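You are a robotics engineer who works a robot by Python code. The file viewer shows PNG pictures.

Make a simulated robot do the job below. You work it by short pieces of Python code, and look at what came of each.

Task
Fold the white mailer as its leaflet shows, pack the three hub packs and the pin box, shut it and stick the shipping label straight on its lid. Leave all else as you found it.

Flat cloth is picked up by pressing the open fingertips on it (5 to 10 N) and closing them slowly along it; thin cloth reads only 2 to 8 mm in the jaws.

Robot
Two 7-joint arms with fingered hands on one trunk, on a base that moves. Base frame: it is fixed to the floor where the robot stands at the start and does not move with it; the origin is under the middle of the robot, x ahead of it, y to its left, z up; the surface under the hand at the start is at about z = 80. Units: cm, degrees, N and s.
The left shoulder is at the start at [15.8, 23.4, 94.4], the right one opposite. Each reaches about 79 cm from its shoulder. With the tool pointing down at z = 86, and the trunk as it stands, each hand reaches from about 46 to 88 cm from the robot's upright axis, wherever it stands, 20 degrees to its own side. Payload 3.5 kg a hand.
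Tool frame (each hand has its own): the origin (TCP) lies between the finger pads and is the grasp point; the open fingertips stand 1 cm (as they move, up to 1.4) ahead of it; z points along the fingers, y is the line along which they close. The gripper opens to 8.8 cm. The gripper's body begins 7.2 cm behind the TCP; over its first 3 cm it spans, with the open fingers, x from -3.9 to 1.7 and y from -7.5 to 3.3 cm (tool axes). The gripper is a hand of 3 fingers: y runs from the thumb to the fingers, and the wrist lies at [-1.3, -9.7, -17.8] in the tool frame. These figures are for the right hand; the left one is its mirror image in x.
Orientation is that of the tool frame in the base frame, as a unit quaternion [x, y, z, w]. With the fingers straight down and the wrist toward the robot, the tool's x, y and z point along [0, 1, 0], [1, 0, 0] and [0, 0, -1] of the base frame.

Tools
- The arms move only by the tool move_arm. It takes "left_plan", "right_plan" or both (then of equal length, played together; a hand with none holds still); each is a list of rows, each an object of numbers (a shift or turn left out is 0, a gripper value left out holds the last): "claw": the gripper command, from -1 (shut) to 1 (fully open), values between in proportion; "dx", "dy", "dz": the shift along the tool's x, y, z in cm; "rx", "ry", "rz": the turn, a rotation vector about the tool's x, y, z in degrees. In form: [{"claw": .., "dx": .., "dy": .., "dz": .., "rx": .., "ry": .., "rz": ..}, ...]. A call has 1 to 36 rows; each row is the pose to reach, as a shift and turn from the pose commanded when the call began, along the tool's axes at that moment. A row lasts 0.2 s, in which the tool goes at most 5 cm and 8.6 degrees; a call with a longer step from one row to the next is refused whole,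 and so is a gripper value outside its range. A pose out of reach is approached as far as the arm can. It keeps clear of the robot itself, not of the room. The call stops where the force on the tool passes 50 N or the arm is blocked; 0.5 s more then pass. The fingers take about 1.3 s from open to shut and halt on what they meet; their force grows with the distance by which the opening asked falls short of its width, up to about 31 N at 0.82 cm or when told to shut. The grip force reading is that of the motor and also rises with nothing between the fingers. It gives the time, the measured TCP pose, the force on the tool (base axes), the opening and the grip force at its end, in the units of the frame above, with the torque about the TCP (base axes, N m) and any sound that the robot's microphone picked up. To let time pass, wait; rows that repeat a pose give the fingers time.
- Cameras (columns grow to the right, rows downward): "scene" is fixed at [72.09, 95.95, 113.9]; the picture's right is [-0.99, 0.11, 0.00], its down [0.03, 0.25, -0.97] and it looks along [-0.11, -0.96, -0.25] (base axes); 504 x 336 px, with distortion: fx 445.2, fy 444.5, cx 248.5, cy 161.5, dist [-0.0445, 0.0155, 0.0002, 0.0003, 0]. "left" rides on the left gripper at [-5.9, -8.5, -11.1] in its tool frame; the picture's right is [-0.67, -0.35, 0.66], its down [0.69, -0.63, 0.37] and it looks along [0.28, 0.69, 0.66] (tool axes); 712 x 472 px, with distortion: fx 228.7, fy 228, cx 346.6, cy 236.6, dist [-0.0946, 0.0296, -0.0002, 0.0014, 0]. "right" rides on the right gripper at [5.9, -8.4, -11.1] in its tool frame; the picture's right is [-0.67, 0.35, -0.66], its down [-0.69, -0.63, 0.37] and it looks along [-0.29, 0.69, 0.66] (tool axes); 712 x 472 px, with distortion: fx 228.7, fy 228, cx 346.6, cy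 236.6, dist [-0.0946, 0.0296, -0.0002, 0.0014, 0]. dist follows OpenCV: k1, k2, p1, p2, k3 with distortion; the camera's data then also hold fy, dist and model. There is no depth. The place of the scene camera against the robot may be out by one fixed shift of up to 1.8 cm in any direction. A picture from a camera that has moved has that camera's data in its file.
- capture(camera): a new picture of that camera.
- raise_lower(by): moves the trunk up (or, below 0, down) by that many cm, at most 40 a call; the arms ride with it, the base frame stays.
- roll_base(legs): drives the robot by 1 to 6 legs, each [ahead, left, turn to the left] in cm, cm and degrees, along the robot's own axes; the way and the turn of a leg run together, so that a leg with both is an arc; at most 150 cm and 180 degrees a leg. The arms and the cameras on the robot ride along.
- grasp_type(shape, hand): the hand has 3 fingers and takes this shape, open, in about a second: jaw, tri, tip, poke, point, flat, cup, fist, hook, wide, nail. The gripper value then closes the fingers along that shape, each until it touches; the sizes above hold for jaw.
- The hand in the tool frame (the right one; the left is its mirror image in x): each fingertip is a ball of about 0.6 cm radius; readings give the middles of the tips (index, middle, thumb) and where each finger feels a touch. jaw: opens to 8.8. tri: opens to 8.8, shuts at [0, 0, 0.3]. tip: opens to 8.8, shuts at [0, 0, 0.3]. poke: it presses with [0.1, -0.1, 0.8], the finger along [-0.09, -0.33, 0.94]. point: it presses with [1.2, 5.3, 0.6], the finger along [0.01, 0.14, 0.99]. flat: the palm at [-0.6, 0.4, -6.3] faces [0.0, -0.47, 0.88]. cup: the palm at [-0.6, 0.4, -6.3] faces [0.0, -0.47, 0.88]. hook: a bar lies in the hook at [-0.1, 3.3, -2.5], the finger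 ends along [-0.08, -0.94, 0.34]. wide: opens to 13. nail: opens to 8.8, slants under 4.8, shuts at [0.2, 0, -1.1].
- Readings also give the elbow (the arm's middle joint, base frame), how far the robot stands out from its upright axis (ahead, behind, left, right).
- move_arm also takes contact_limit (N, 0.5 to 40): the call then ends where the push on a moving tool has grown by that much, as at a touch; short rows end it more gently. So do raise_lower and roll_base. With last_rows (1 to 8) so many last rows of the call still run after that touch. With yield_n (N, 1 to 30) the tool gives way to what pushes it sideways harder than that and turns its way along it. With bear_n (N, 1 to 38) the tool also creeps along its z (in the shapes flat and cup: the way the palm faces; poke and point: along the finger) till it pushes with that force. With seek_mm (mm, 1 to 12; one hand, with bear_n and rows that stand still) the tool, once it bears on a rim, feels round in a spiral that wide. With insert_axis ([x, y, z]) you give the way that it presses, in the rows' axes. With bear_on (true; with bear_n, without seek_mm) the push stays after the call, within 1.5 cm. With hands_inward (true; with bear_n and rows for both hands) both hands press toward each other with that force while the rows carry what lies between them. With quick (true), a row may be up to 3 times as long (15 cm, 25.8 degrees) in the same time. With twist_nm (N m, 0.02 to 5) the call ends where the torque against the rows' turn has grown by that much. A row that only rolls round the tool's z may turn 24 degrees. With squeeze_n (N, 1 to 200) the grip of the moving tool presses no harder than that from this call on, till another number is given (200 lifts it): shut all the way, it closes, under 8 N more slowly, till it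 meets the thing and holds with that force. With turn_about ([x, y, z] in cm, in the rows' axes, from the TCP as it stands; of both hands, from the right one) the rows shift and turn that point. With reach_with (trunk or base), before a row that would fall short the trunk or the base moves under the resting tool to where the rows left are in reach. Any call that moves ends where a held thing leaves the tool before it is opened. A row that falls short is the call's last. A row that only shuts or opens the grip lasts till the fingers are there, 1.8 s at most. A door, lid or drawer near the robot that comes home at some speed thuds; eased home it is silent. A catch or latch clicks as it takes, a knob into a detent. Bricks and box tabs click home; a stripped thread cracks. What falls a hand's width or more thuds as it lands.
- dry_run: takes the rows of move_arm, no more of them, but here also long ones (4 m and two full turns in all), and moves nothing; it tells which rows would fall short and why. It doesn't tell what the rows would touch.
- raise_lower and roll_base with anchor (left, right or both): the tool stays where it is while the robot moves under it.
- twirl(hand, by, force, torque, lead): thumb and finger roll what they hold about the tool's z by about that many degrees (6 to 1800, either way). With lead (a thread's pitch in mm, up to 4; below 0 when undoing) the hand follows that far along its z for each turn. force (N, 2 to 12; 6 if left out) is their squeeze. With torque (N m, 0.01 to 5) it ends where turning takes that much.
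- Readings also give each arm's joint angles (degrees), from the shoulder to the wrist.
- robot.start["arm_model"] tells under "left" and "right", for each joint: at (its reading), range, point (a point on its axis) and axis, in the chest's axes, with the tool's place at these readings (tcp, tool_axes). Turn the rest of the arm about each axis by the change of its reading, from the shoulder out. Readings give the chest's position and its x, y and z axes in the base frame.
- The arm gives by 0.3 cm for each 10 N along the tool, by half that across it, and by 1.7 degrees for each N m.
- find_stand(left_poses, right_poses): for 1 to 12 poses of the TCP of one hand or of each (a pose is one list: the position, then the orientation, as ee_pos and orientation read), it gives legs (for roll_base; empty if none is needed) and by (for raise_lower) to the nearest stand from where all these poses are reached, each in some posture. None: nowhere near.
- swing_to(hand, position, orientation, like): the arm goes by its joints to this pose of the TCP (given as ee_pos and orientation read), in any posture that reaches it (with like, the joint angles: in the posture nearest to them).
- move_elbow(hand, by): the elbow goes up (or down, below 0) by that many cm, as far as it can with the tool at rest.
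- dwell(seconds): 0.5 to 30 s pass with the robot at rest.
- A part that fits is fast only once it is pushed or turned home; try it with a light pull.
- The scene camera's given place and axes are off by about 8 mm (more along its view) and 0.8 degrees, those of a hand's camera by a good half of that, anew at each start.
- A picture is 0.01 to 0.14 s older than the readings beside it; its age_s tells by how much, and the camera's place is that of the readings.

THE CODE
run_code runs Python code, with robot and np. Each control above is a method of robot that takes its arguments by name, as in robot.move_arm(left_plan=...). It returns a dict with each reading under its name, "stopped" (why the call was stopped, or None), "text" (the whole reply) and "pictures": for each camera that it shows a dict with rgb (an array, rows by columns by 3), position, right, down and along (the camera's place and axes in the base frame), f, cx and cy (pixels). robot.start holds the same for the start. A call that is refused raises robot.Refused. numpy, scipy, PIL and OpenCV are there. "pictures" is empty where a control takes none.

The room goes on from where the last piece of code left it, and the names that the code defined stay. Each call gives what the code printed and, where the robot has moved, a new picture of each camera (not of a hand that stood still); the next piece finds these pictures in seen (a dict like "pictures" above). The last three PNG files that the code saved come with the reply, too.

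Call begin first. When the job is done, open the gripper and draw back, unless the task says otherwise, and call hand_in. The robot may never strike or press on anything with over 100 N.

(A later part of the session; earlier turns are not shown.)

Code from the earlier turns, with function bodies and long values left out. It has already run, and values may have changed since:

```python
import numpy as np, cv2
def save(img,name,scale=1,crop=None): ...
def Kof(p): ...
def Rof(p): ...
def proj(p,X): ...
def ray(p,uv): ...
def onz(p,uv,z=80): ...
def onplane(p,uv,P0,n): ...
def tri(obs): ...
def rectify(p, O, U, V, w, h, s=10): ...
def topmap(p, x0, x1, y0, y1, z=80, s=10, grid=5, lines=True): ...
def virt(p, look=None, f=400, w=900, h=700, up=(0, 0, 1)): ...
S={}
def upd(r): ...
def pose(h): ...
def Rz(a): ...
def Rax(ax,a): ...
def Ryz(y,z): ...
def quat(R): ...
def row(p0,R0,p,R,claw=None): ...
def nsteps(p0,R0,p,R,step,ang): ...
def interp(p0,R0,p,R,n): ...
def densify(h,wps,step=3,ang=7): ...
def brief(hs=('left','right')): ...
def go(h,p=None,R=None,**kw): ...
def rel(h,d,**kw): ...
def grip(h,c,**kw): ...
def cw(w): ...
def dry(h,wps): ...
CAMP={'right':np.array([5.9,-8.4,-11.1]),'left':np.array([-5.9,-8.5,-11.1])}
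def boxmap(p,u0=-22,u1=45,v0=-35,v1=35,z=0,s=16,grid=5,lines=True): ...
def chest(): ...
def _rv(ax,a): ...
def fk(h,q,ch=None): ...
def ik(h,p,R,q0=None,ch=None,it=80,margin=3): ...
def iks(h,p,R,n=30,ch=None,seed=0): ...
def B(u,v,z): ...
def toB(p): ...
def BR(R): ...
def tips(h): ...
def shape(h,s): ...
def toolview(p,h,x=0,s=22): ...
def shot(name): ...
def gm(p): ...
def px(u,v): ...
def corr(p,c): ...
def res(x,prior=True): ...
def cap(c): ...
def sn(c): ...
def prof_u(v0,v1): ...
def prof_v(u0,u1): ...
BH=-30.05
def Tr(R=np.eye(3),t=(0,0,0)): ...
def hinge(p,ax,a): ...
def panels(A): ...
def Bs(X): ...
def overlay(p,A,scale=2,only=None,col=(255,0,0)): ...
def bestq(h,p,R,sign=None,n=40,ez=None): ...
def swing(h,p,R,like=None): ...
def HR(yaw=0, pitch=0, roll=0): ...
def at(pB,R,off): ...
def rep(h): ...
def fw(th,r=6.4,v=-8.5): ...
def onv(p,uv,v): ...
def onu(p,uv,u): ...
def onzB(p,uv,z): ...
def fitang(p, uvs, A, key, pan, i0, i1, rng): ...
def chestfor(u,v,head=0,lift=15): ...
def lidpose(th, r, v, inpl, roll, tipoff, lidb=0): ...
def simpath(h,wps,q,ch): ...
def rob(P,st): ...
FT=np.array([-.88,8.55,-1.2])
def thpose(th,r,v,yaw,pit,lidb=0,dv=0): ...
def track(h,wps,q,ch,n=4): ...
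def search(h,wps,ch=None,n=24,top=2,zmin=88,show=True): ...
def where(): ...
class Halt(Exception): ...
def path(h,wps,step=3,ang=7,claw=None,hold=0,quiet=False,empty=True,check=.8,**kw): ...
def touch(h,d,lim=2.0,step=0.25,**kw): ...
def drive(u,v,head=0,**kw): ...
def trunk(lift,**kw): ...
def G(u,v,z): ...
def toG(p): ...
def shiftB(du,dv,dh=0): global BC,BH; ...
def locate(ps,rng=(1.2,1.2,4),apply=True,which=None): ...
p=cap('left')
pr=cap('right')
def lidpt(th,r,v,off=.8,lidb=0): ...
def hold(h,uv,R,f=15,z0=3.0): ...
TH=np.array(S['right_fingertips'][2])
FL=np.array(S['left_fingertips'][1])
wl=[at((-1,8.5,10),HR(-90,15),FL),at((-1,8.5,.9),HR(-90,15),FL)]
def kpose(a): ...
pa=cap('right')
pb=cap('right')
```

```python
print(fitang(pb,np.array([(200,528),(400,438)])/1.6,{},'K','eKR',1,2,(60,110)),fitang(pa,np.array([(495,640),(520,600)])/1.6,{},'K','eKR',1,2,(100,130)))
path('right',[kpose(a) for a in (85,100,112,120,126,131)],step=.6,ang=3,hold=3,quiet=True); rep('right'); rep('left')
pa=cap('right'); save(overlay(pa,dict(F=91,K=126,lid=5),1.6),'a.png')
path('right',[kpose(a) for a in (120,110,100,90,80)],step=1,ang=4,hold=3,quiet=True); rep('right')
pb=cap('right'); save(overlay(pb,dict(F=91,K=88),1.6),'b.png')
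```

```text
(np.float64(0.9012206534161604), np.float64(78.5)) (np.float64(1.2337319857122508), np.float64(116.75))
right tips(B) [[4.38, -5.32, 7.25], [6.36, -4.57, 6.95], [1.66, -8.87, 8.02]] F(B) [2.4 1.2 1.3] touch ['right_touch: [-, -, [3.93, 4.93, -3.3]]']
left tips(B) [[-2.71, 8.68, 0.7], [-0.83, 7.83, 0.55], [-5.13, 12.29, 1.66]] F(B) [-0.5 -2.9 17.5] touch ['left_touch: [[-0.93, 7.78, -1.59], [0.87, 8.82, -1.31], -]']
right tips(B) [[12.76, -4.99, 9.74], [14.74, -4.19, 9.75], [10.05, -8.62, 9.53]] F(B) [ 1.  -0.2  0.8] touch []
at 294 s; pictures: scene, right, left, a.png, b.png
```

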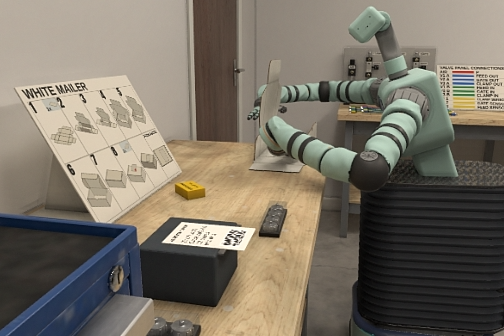

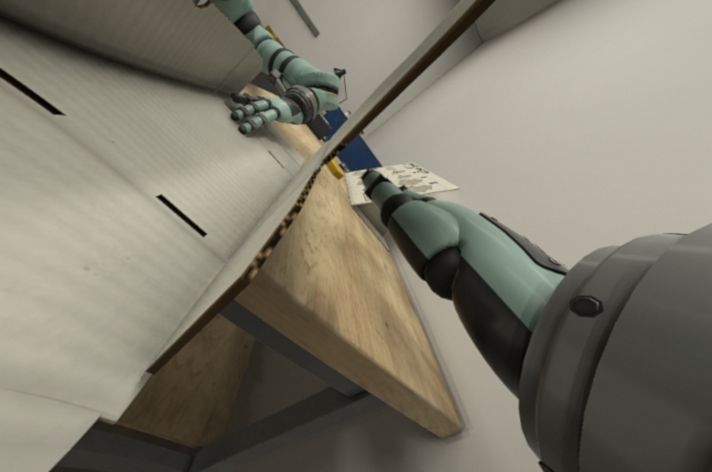

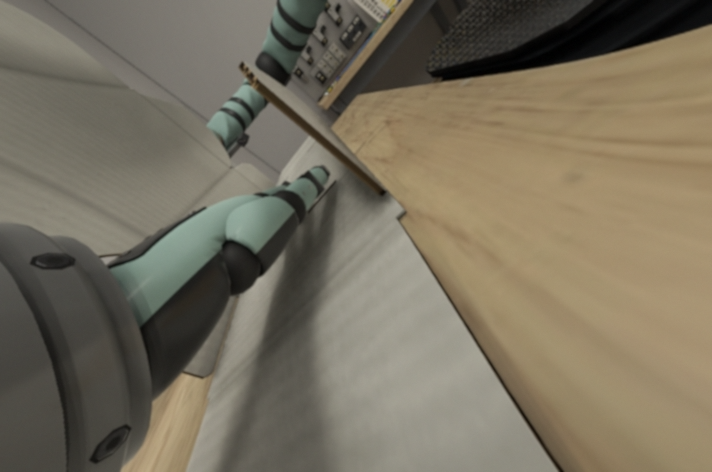

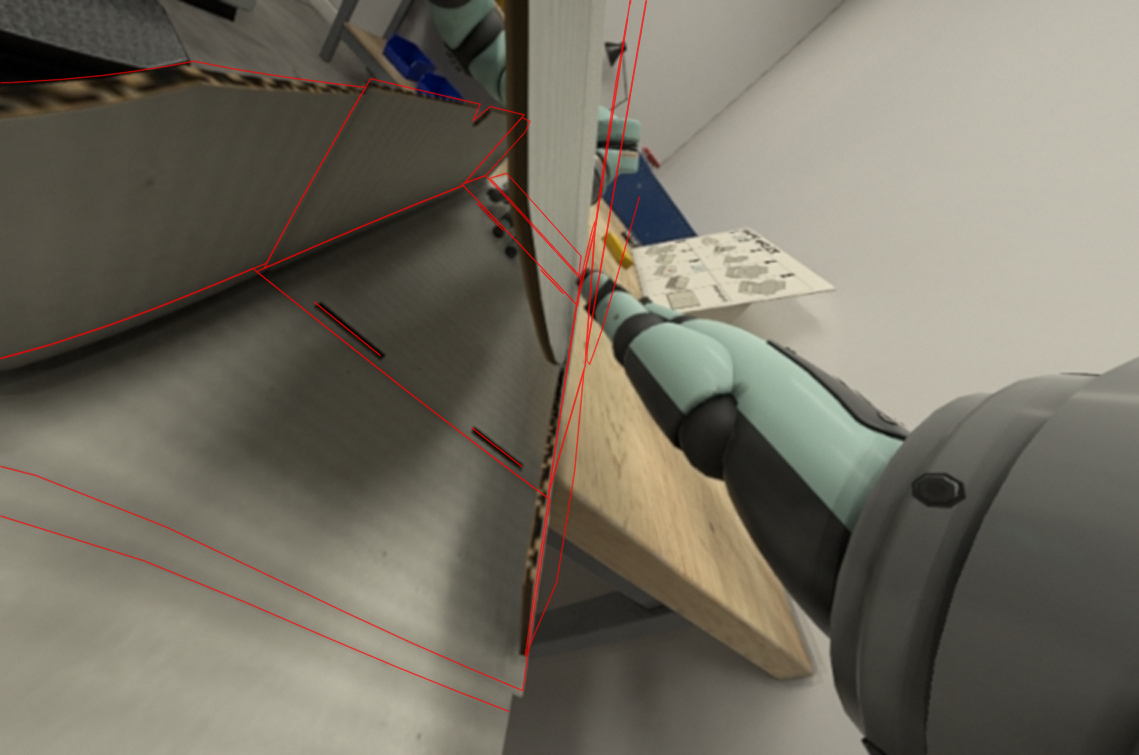

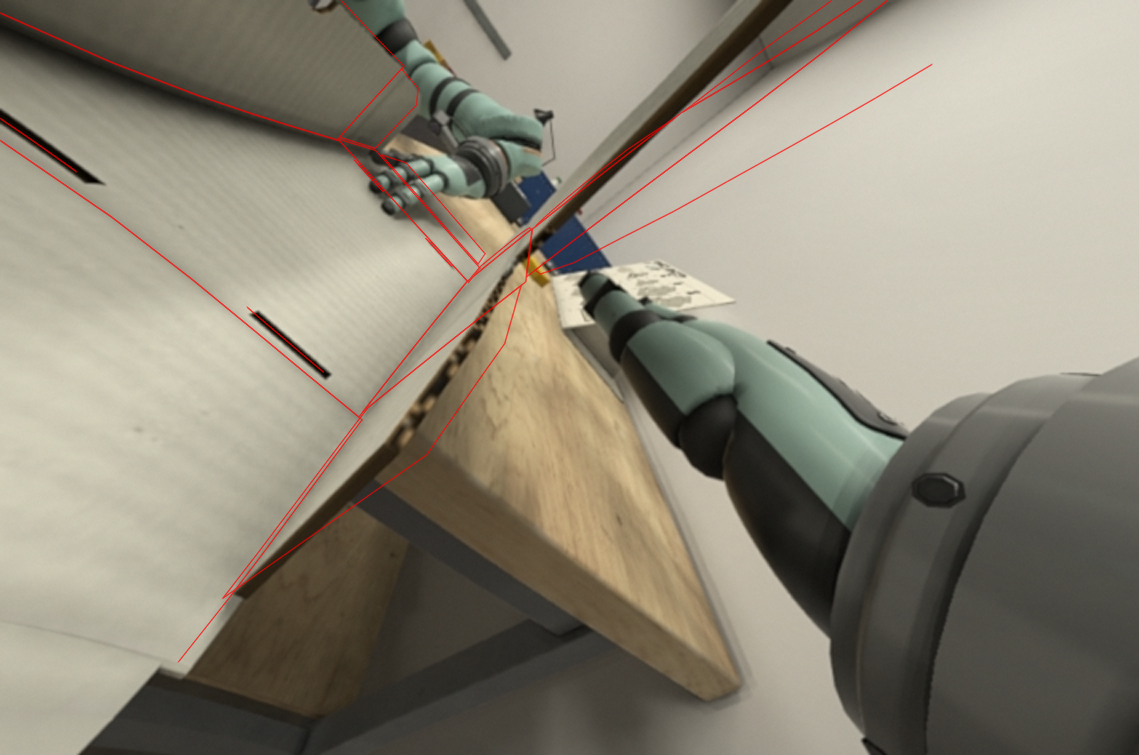

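```python
print(fitang(pb,np.array([(300,538),(392,452)])/1.6,{},'K','eKR',1,2,(60,110)),fitang(pa,np.array([(527,600),(527,640)])/1.6,{},'K','eKR',1,2,(100,140)))
Rk=HR(75,22,0)
path('right',[at((14,-23,12),HR(80,24,0),FT),at((4,-23,13.5),Rk,FT),at((4.3,-8,13.5),Rk,FT)],step=2,contact_limit=5)
p1=cap('right')
def pushback(u):
    path('right',[at((u,-8,12.5),Rk,FT)],step=.6,hold=3,quiet=True); rep('right'); a=cap('right')
    path('right',[at((4.3,-8,13.5),Rk,FT)],step=.5,hold=4,quiet=True); return a,cap('right')
a,b=pushback(12)
save(overlay(p1,dict(F=91,K=93),1.6),'a.png');save(overlay(a,dict(F=91,K=68,lid=-8),1.6),'b.png');save(overlay(b,dict(F=91,K=89),1.6),'c.png')
```

```text
(np.float64(2.377575262984129), np.float64(91.0)) (np.float64(1.0810638082797337), np.float64(132.0))
right p [ 42.64 -62.01  89.18] y [0.51 0.77 0.38] z [ 0.21  0.32 -0.93] F [0.3, -0.7, -0.1] w 0.0 ff 0.1 q [89, 88, -59, 127, -70, 37, 146] stop None
right tips(B) [[10.0, -8.22, 13.08], [12.08, -7.8, 12.89], [6.68, -11.29, 13.41]] F(B) [-0.5  0.8 -0.5] touch ['right_touch: [-, [-1.34, 8.94, -1.43], -]']
at 320 s; pictures: scene, right, left, a.png, b.png, c.png
```

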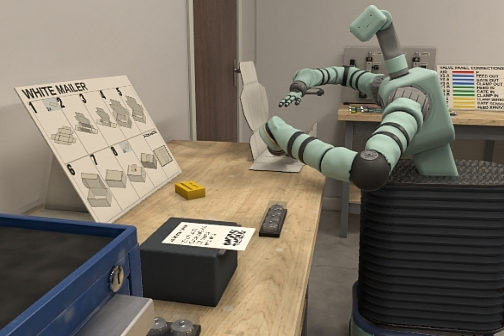

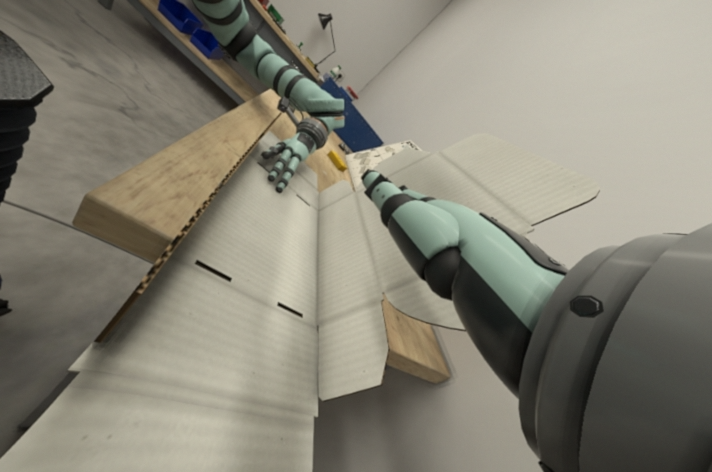

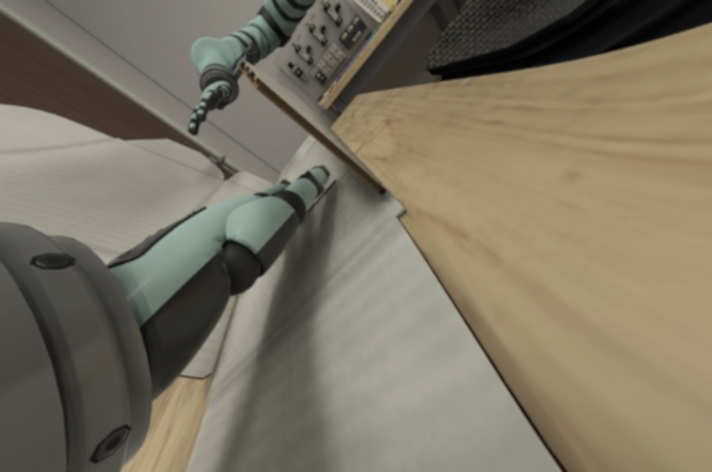

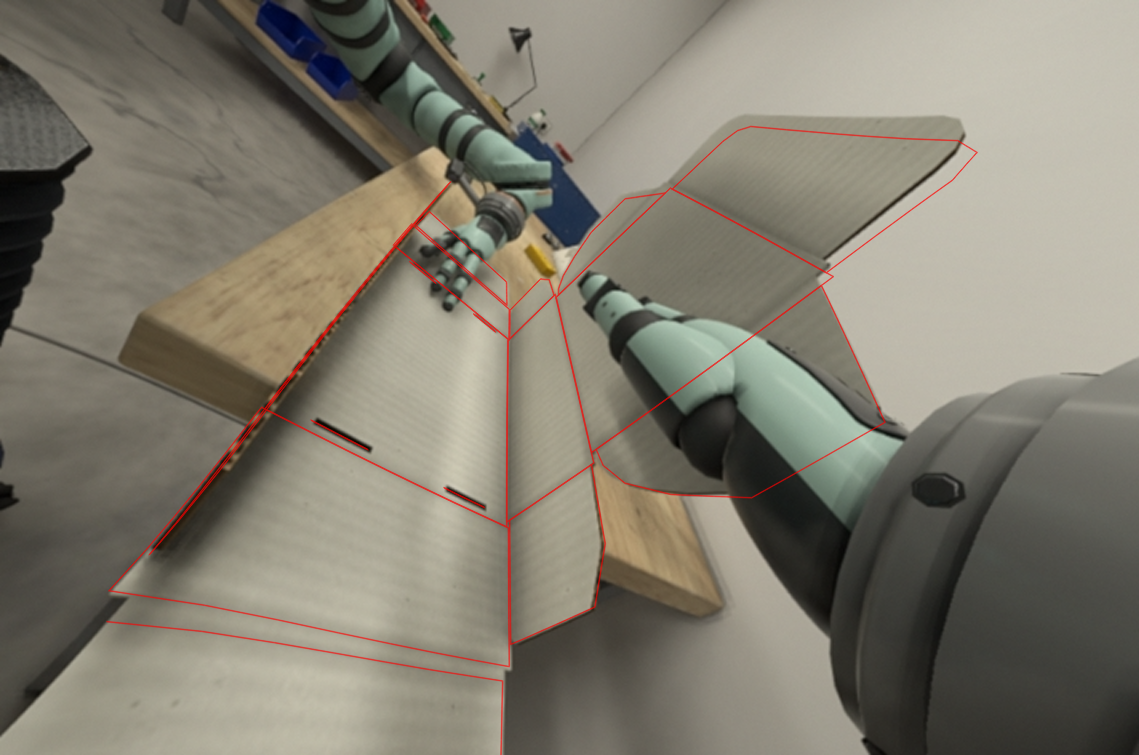

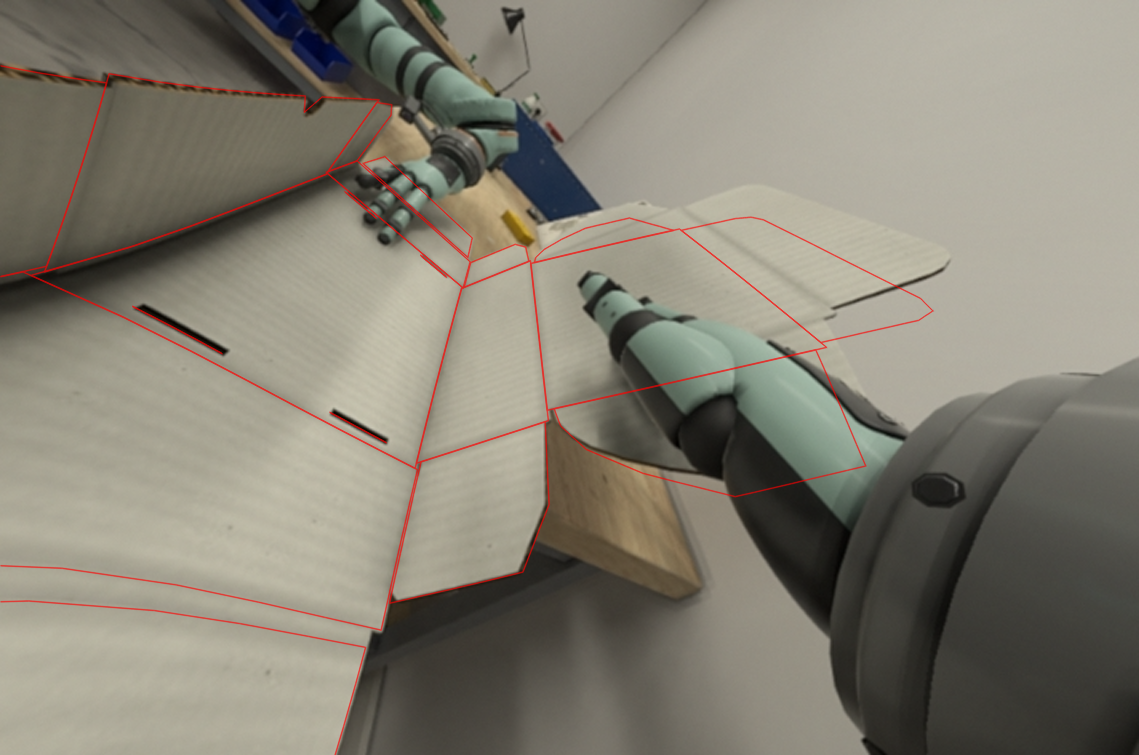

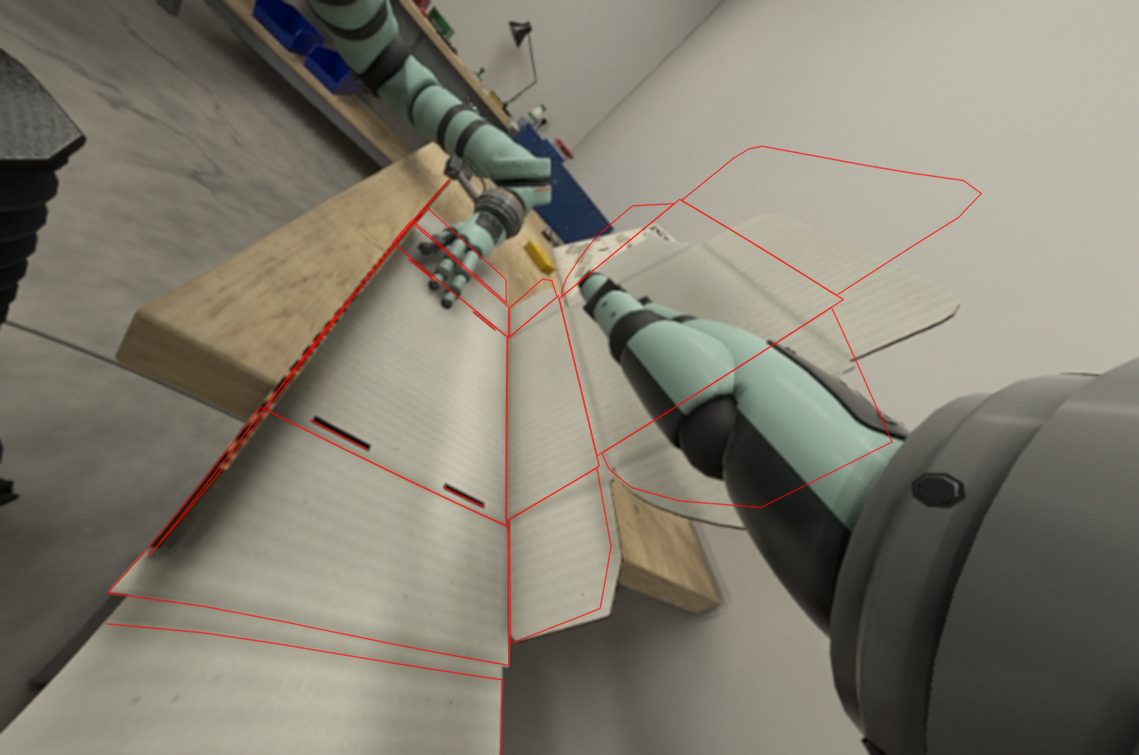

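```python
print(fitang(b,np.array([(540,636),(605,618),(620,560)])/1.6,{},'K','eKR',1,2,(60,110)))
path('right',[at((4,-23,13.5),Rk,FT),at((17,-24,12),HR(80,28,0),FT),at(lidpt(66,9.8,-24),HR(85,30,-8),TH),kpose(66)],step=2,contact_limit=5)
path('right',[kpose(a) for a in (75,85,92)],step=.5,ang=3,hold=3,quiet=True); rep('right')
pa=cap('right')
path('right',[kpose(a) for a in (85,72)],step=.5,ang=3,hold=3,quiet=True)
pb=cap('right')
save(overlay(pa,dict(F=91,K=90),1.6),'a.png');save(overlay(pb,dict(F=91,K=88),1.6),'b.png')
```

```text
(np.float64(18.981333322286954), np.float64(84.5))
right p [ 57.96 -62.86  83.61] y [0.27 0.82 0.51] z [ 0.32  0.42 -0.85] F [0.3, 0.4, -0.3] w 0.0 ff 0.1 q [84, 59, -59, 85, -55, 50, 94] stop None
right tips(B) [[10.71, -4.9, 9.56], [12.69, -4.1, 9.41], [8.04, -8.46, 9.87]] F(B) [ 0.3  0.6 -0.4] touch ['right_touch: [-, -, [4.11, 4.93, -3.95]]']
at 347 s; pictures: scene, right, left, a.png, b.png
```

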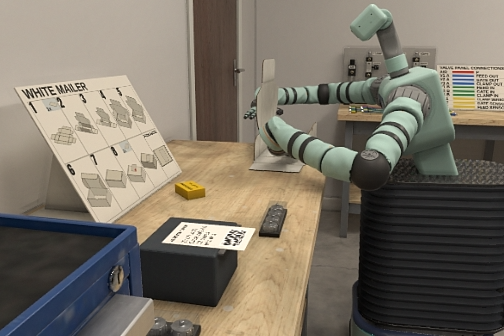

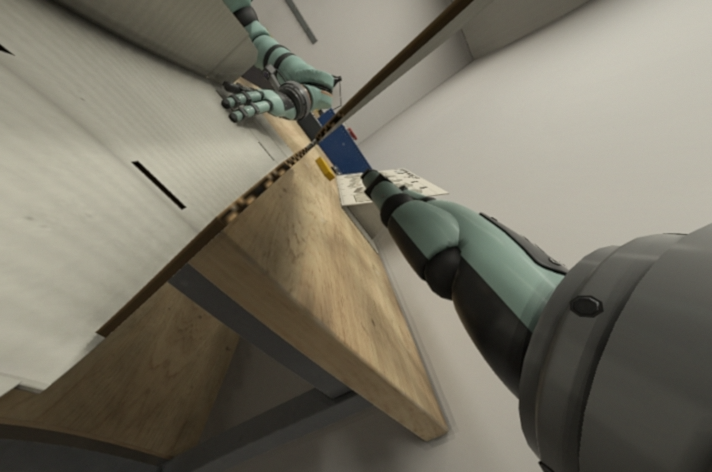

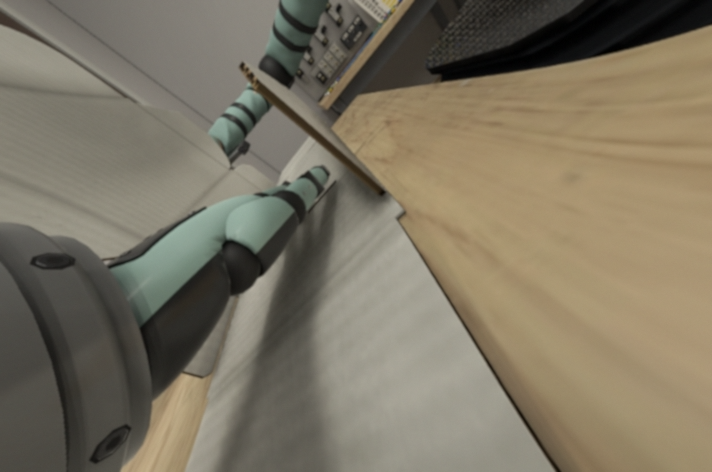

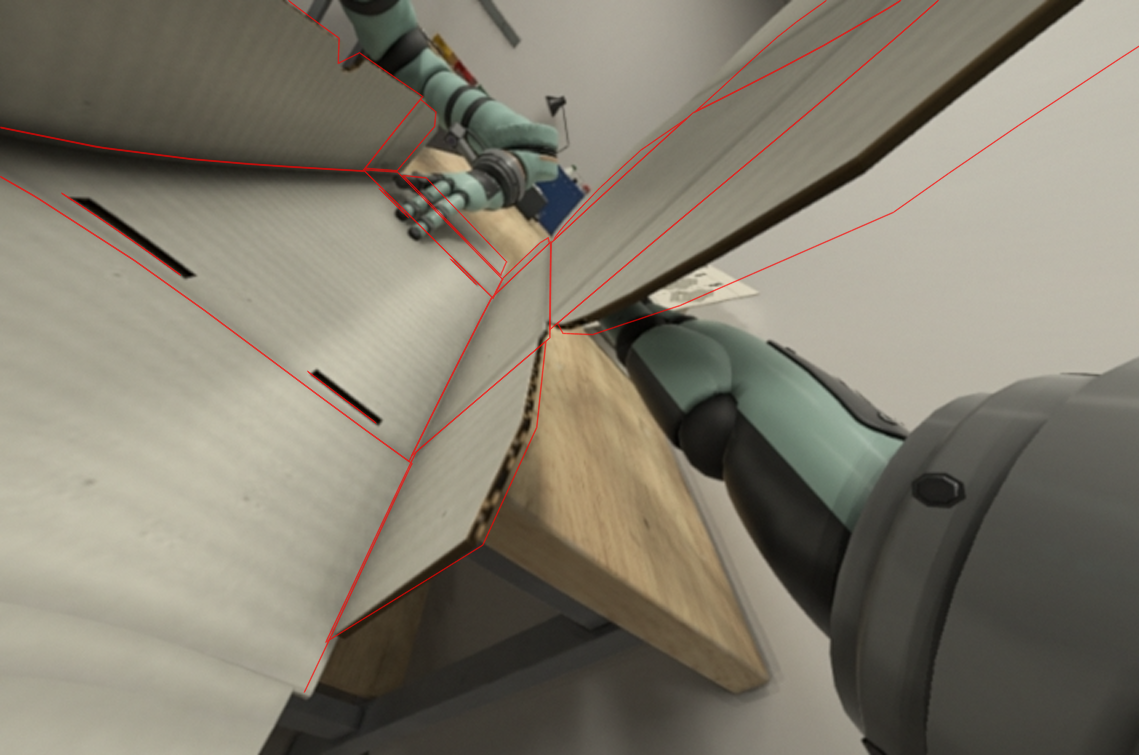

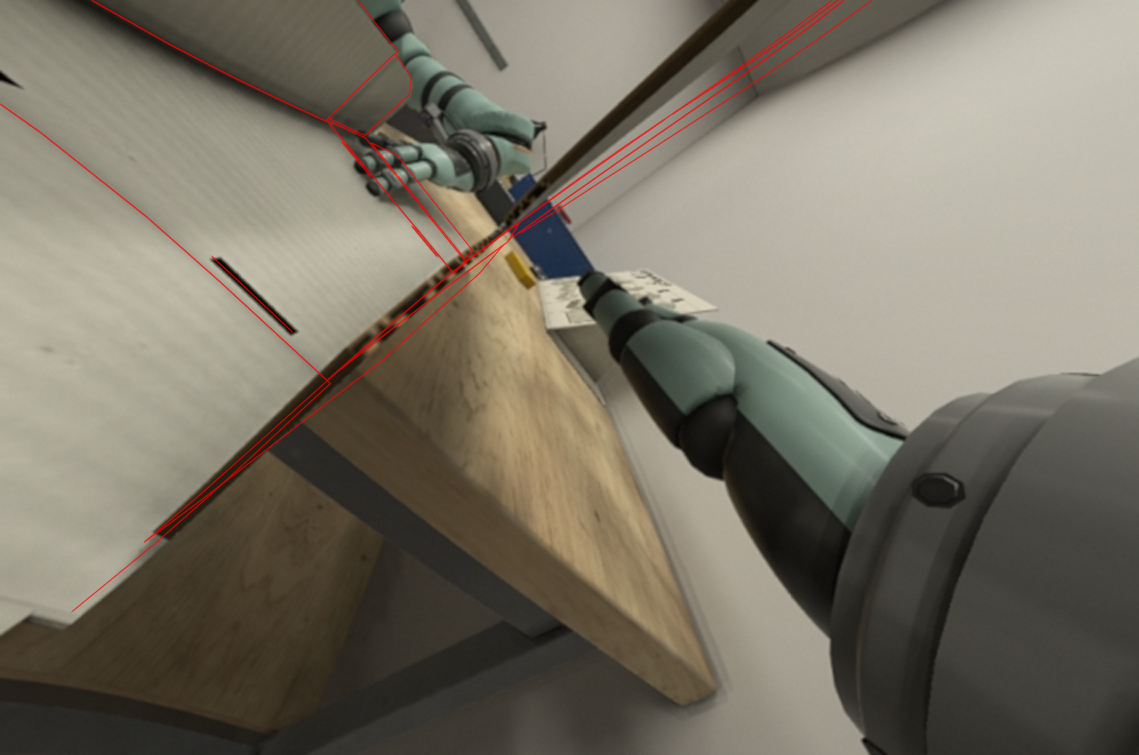

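```python
path('right',[at(lidpt(70,9.8,-26),HR(85,28,-5),TH)],step=2,contact_limit=5)
shape('right','point'); print(S['right_fingertips'])
PT={'right':np.array(S['right_fingertips'][0])}
def earpt(su,sv,a,r=5.8,z=3,off=.75):
    t=np.radians(a); d=np.array([-su*np.sin(t),sv*np.cos(t),0]); n=np.array([su*np.cos(t),sv*np.sin(t),0])
    return np.array([su*7.6,sv*11.45,z])+r*d+off*n
def earpose(h,su,a,yaw=88,pit=25,**k):
    sv=1 if h=='left' else -1
    return at(earpt(su,sv,a,**k),HR(-sv*yaw,pit),PT[h])
EK=[at((9.5,-22,3),HR(88,25),PT['right']),earpose('right',1,-10)]+[earpose('right',1,a) for a in(0,15,30,45,60,75,90,105,118,128)]
print(dry('right',EK))
EF=[at((-9.5,-22,3),HR(92,25),PT['right']),earpose('right',-1,-10,92)]+[earpose('right',-1,a,np.interp(a,[0,128],[92,78])) for a in(0,15,30,45,60,75,90,105,118,128)]
print(dry('right',[at((0,-24,5),HR(88,25),PT['right'])]+EF))
```

```text
right p [ 51.45 -79.49  83.51] y [0.31 0.83 0.47] z [ 0.26  0.41 -0.88] F [-0.4, 0.1, -0.2] w 0.0 ff 0.1 q [77, 75, -54, 76, -50, 76, 72] stop None
[[1.21, 5.76, -0.16], [-0.82, -0.71, -4.29], [1.41, 2.89, -2.46]]
every row is in reach
right fingertips at the last pose, as now bent (base frame): [[45.9, -56.2, 83.0], [45.1, -63.9, 84.1], [44.4, -59.3, 83.9]]
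every row is in reach
right fingertips at the last pose, as now bent (base frame): [[41.0, -54.5, 83.1], [38.9, -62.0, 84.1], [38.9, -57.4, 83.9]]
at 355 s; pictures: scene, right
```

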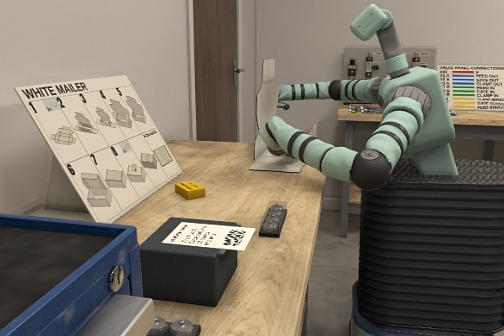

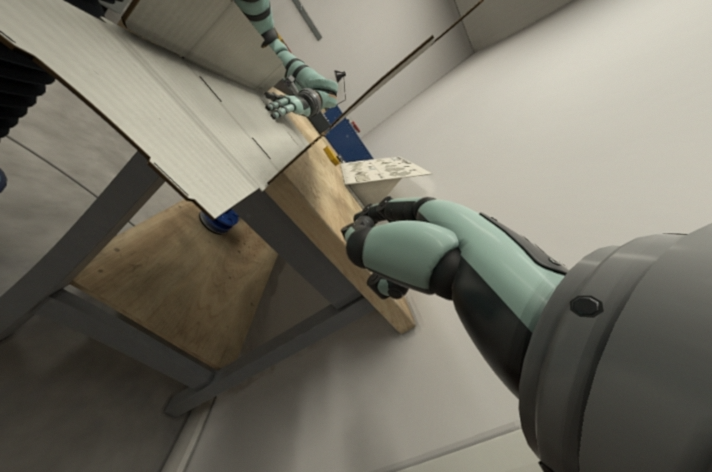

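```python
path('right',EK[:2],step=1.5,contact_limit=5)
path('right',EK[2:7],step=.6,hold=2,quiet=True); rep('right')
pa=cap('right')
path('right',EK[7:],step=.6,hold=3,quiet=True); rep('right')
pb=cap('right')
path('right',[earpose('right',1,a) for a in(115,100,85,70)]+[at((0,-21,5),HR(88,20),PT['right'])],step=.8,hold=2,quiet=True); rep('right')
pc=cap('right')
save(overlay(pa,dict(F=91,K=90,eKR=60),1.6),'a.png');save(overlay(pb,dict(F=91,K=90,eKR=128),1.6),'b.png');save(overlay(pc,dict(F=91,K=90,eKR=92),1.6),'c.png')
```

```text
right p [ 48.84 -71.74  80.38] y [0.32 0.85 0.42] z [ 0.14  0.39 -0.91] F [-0.1, -0.1, -0.4] w 0.0 ff 0.0 q [76, 75, -57, 91, -52, 64, 86] stop None
right tips(B) [[2.86, -15.22, 2.77], [4.59, -22.78, 4.55], [2.46, -18.68, 3.64]] F(B) [ 0.2 -1.1 -0.1] touch ['right_touch: [[1.56, 5.69, 0.42], -, -]']
right tips(B) [[2.59, -8.61, 2.6], [4.32, -16.17, 4.38], [2.2, -12.07, 3.47]] F(B) [-0.2 -1.   0.1] touch ['right_touch: [[0.85, 5.91, 0.42], -, -]']
right tips(B) [[-0.02, -21.7, 4.66], [1.66, -28.9, 7.21], [-0.45, -24.89, 5.95]] F(B) [0.2 0.4 0.4] touch []
at 372 s; pictures: scene, right, a.png, b.png, c.png
```

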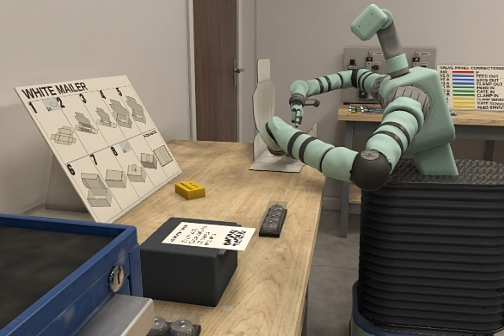

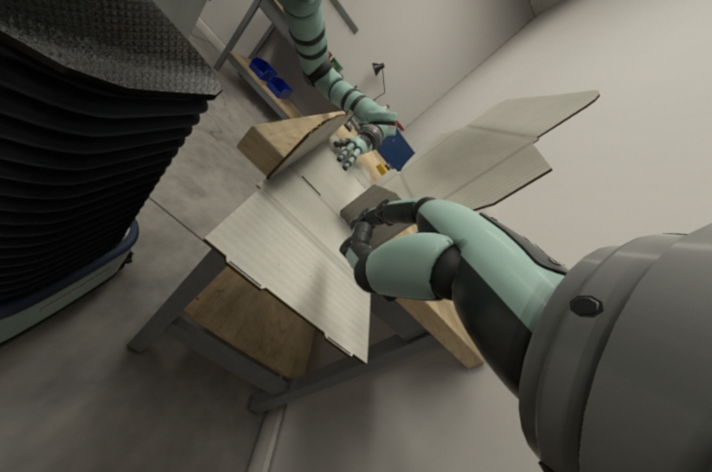

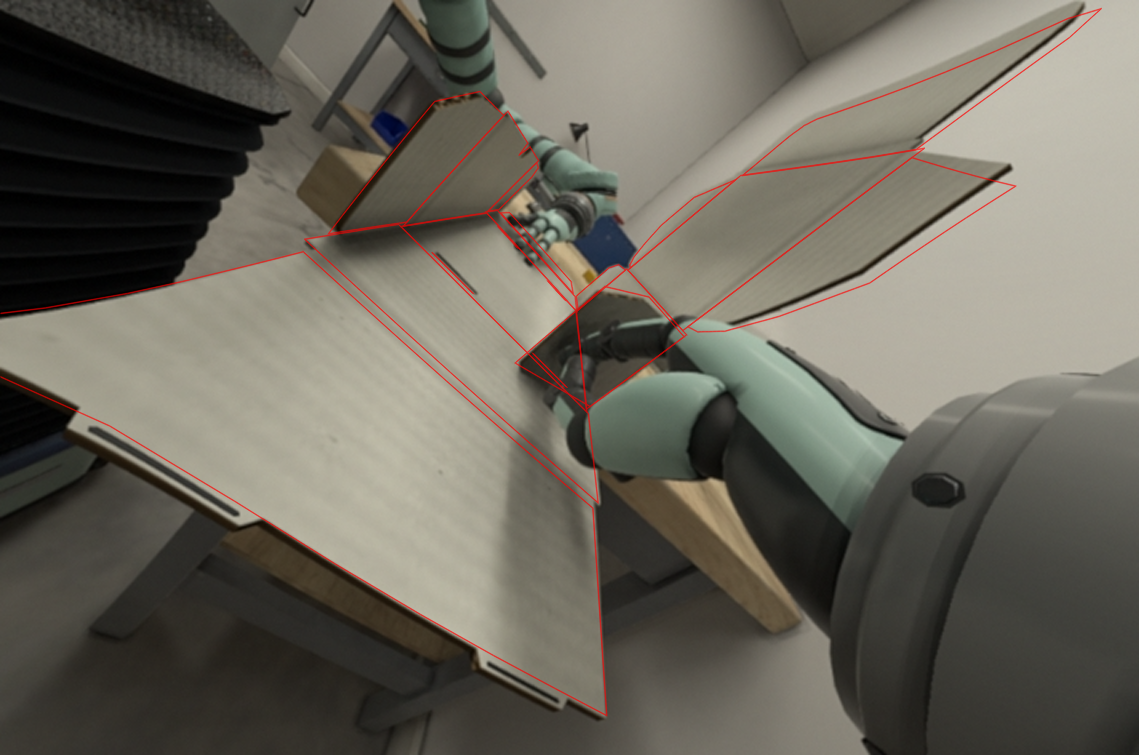

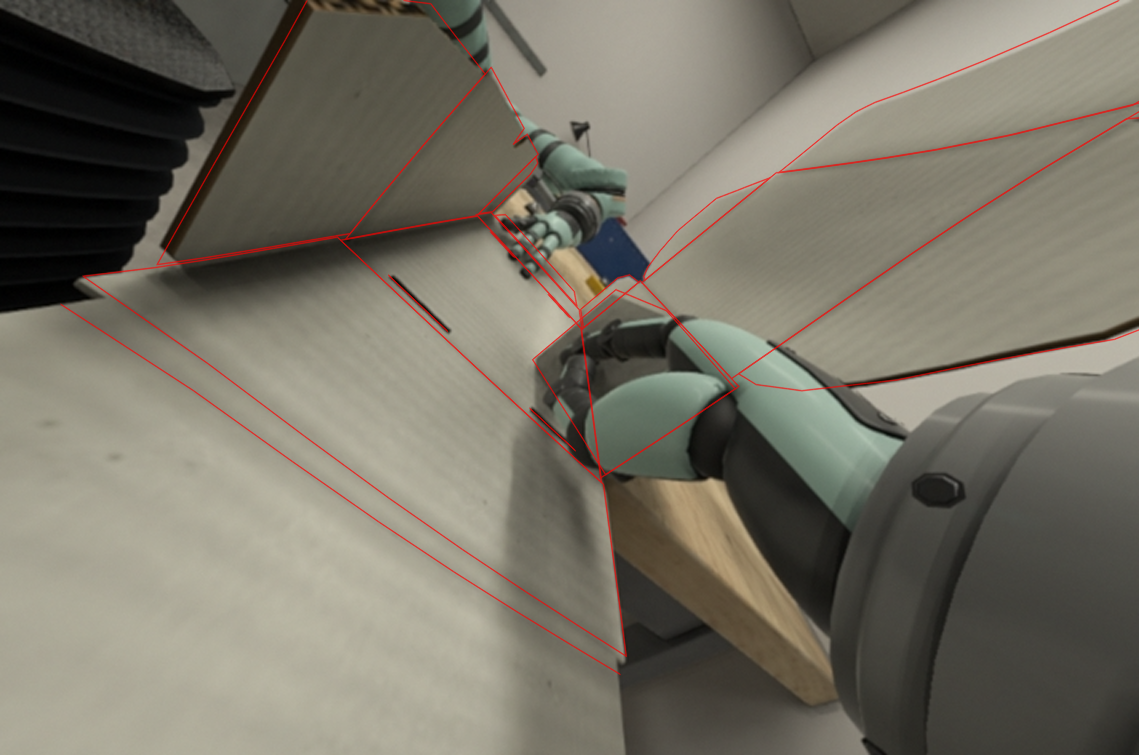

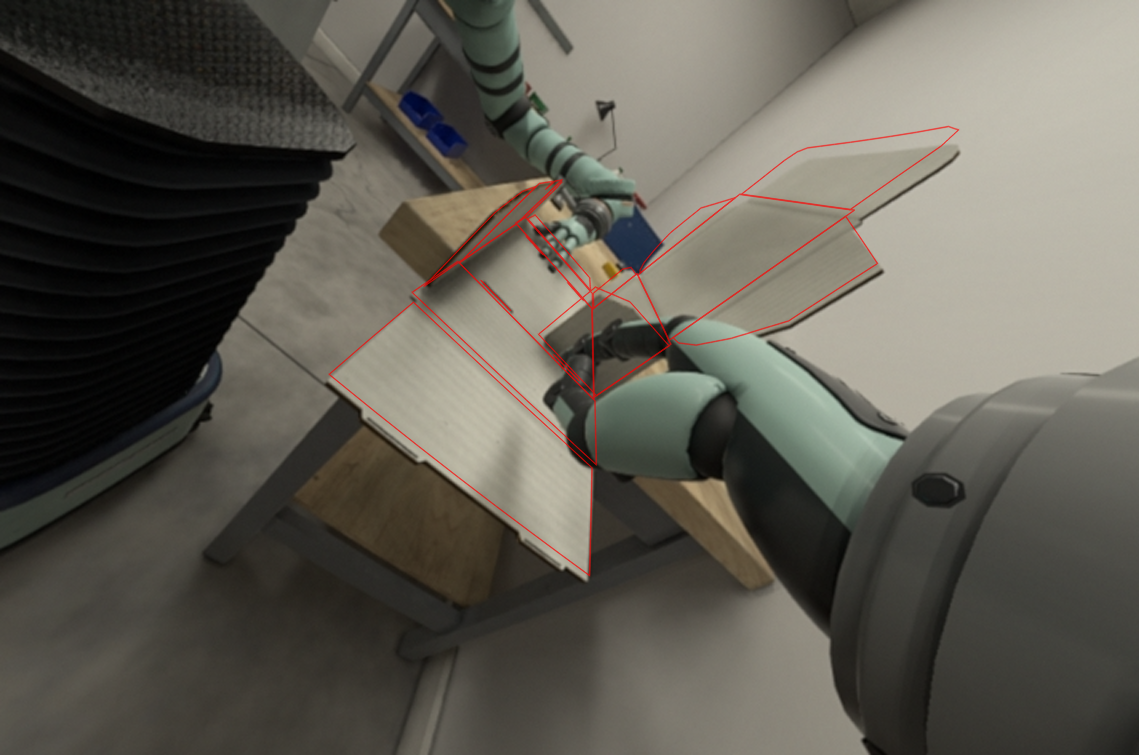

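```python
def earang(h,su):
    sv=1 if h=='left' else -1
    t=toB(tips(h))[0]; d=t[:2]-[su*7.6,sv*11.45]; r=np.hypot(*d)
    return np.degrees(np.arctan2(-su*d[0],sv*d[1])+np.arcsin(.72/r))
def fold_ear(h,su,a0,target=129,yaws=(88,88),**k):
    yw=lambda a:np.interp(a,[0,128],yaws)
    path(h,[earpose(h,su,a,yw(a),**k) for a in np.arange(a0,target+1,(target-a0)/np.ceil((target-a0)/12))],step=.6,hold=3,quiet=True)
    cmd=target
    for i in range(4):
        a=earang(h,su); print(' ear',round(a,1),'cmd',round(cmd,1),(np.array(S[h+'_wrist_force'])@Rz(BH)).round(1))
        if a>target-1.5: break
        cmd+=min(target-a,8); path(h,[earpose(h,su,cmd,yw(cmd),**k)],step=.4,hold=3,quiet=True)
    path(h,[earpose(h,su,a,yw(a),**k) for a in(115,100,85,70)],step=.7,quiet=True)
PT['right']=np.array(S['right_fingertips'][0]); print(PT)
path('right',[earpose('right',1,65)],step=1.2,contact_limit=5,quiet=True)
fold_ear('right',1,65)
path('right',[at((0,-21,5),HR(88,20),PT['right'])],step=1.2,quiet=True); pc=cap('right')
path('right',[at((-3,-23,4),HR(90,25),PT['right']),at((-9.8,-22,3),HR(92,25),PT['right']),earpose('right',-1,-12,92)],step=1.5,contact_limit=5)
fold_ear('right',-1,-12,yaws=(92,78))
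path('right',[at((-1,-20,6),HR(84,20),PT['right']),at((1,-19,16),HR(84,0),PT['right'])],step=1.5,quiet=True); pd=cap('right')
save(overlay(pc,dict(F=91,K=90,eKR=92),1.6),'a.png');save(overlay(pd,dict(F=91,K=90,eKR=92,eFR=92),2),'b.png')
```

```text
{'right': array([1.18, 5.15, 0.06])}
 ear 127.1 cmd 129 [-0.5 -0.1  0.5]
 ear 134.5 cmd 130.9 [-0.2 -0.3  0.4]
right p [ 31.11 -65.32  80.94] y [0.25 0.87 0.42] z [ 0.11  0.4  -0.91] F [0.0, -0.6, 0.3] w 0.0 ff 0.0 q [56, 101, -50, 133, -36, 42, 85] stop None
 ear 126.9 cmd 129 [ 0.1 -0.8  0. ]
 ear 131.8 cmd 131.1 [ 0.2 -1.4  0.1]
at 405 s; pictures: scene, right, a.png, b.png
```

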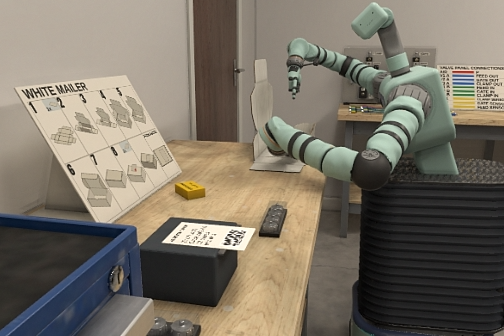

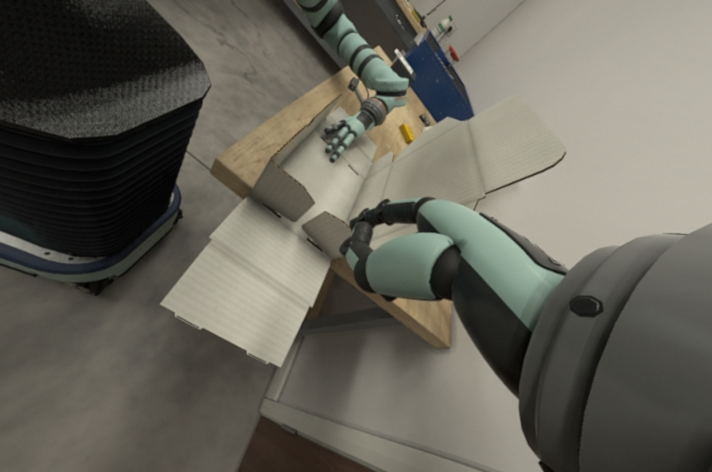

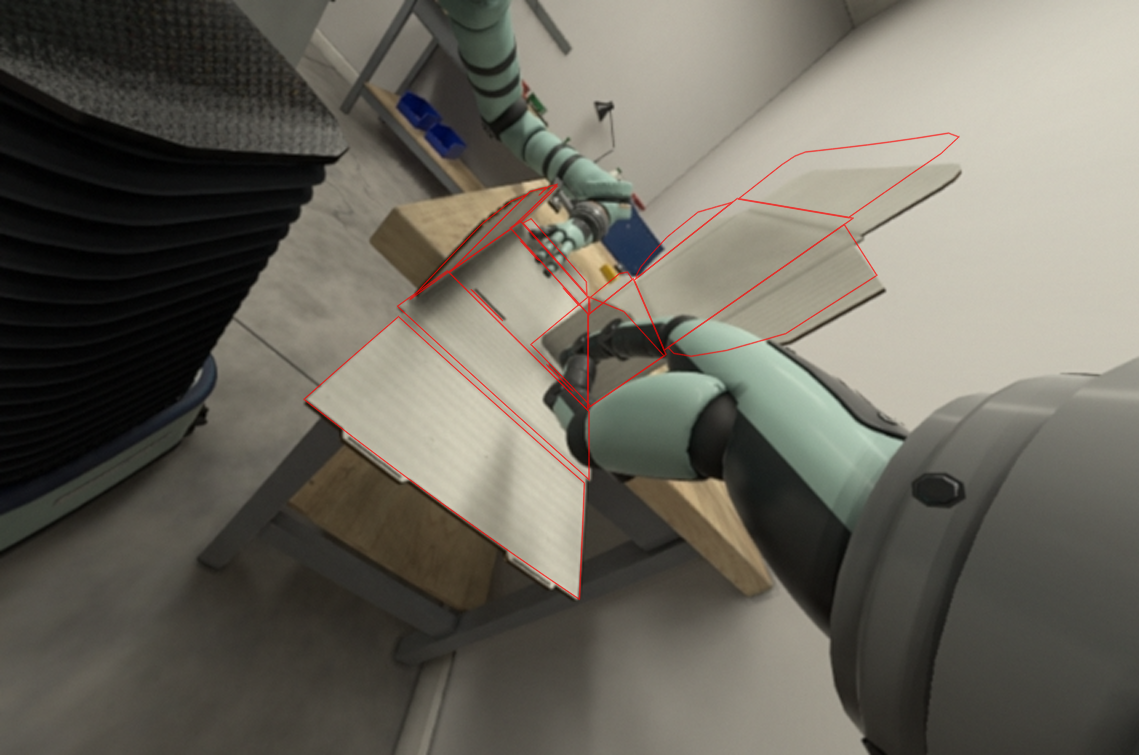

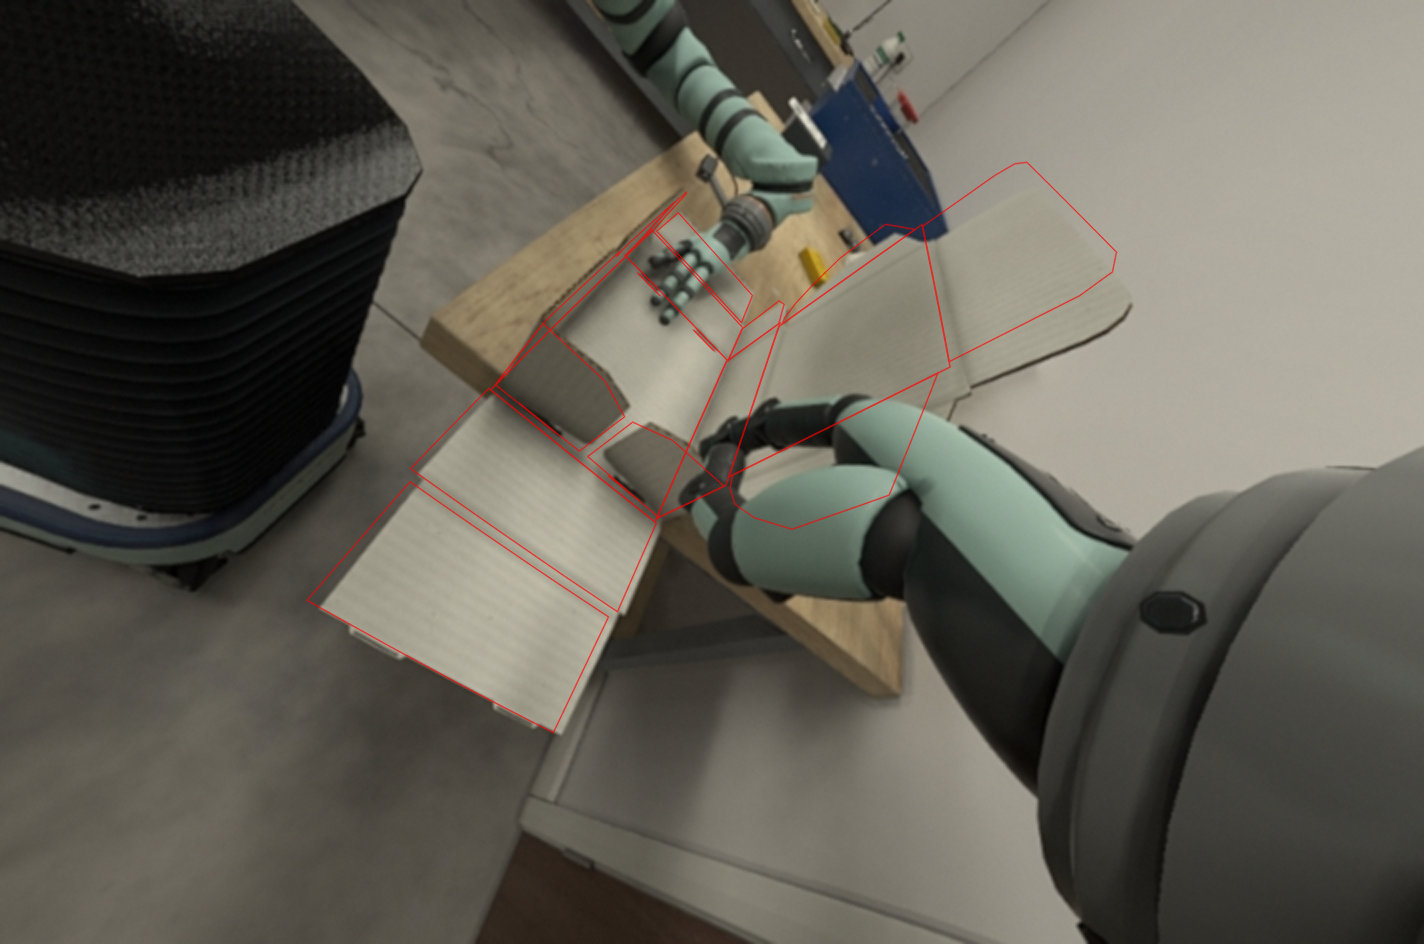

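```python
path('left',[(pose('left')[0]+[0,0,3],None),at((-.5,12,14),HR(-88,5),FL)],step=1.5)
shape('left','point'); PT['left']=np.array(S['left_fingertips'][0]); print(PT,toB(S['left_elbow']))
shape('right','jaw'); grip('right',cw(5))
print(dry('right',[(B(0,-1.5,14),HR(75)),(B(0,-1.5,1),HR(75))]))
p=cap('left');pr=cap('right'); locate([p,pr],rng=(.8,.6,2))
save(overlay(p,dict(F=91,K=86,eKR=95,eFR=92),1.6),'a.png');save(overlay(pr,dict(F=91,K=86,eKR=95,eFR=92),1.6),'b.png')
LK=[at((9.8,22,3),HR(-88,25),PT['left'])]+[earpose('left',1,a) for a in(-12,30,60,90,128)]
LF=[at((-9.8,22,3),HR(-90,25),PT['left'])]+[earpose('left',-1,a,np.interp(a,[0,128],[90,78])) for a in(-12,30,60,90,128)]
res_=search('left',[at((2,22,10),HR(-88,15),PT['left'])]+LK+LF,n=30,zmin=88)
```

```text
left p [ 50.65 -28.31  91.63] y [-0.29 -0.96  0.04] z [-0.02 -0.04 -1.  ] F [0.0, -0.5, -0.1] w 8.07 ff 0.0 q [61, 86, -16, 113, 156, -98, -13] stop None
['chest position: [6.98, -40.18, 99.22]', 'chest axes: [[0.8945, -0.2766, -0.3512], [0.2953, 0.9554, -0.0001], [0.3356, -0.1036, 0.9363]]', 'stops so far: 1, the hardest at 57 N']
Traceback (most recent call last):
  File "code48", line 2, in <module>
    path('left',[(pose('left')[0]+[0,0,3],None),at((-.5,12,14),HR(-88,5),FL)],step=1.5)
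    ~~~~^^^^^^^^^^^^^^^^^^^^^^^^^^^^^^^^^^^^^^^^^^^^^^^^^^^^^^^^^^^^^^^^^^^^^^^^^^^^^^^
  File "code28", line 19, in path
    if e>check or a>4*max(1,check): brief(h); print(r['text'].split('\n')[-3:]); raise Halt('fell short %.1f cm %.1f deg'%(e,a))
                                                                                 ^^^^^^^^^^^^^^^^^^^^^^^^^^^^^^^^^^^^^^^^^^^^^^^
Halt: fell short 0.8 cm 2.6 deg
at 408 s; pictures: scene, left
```

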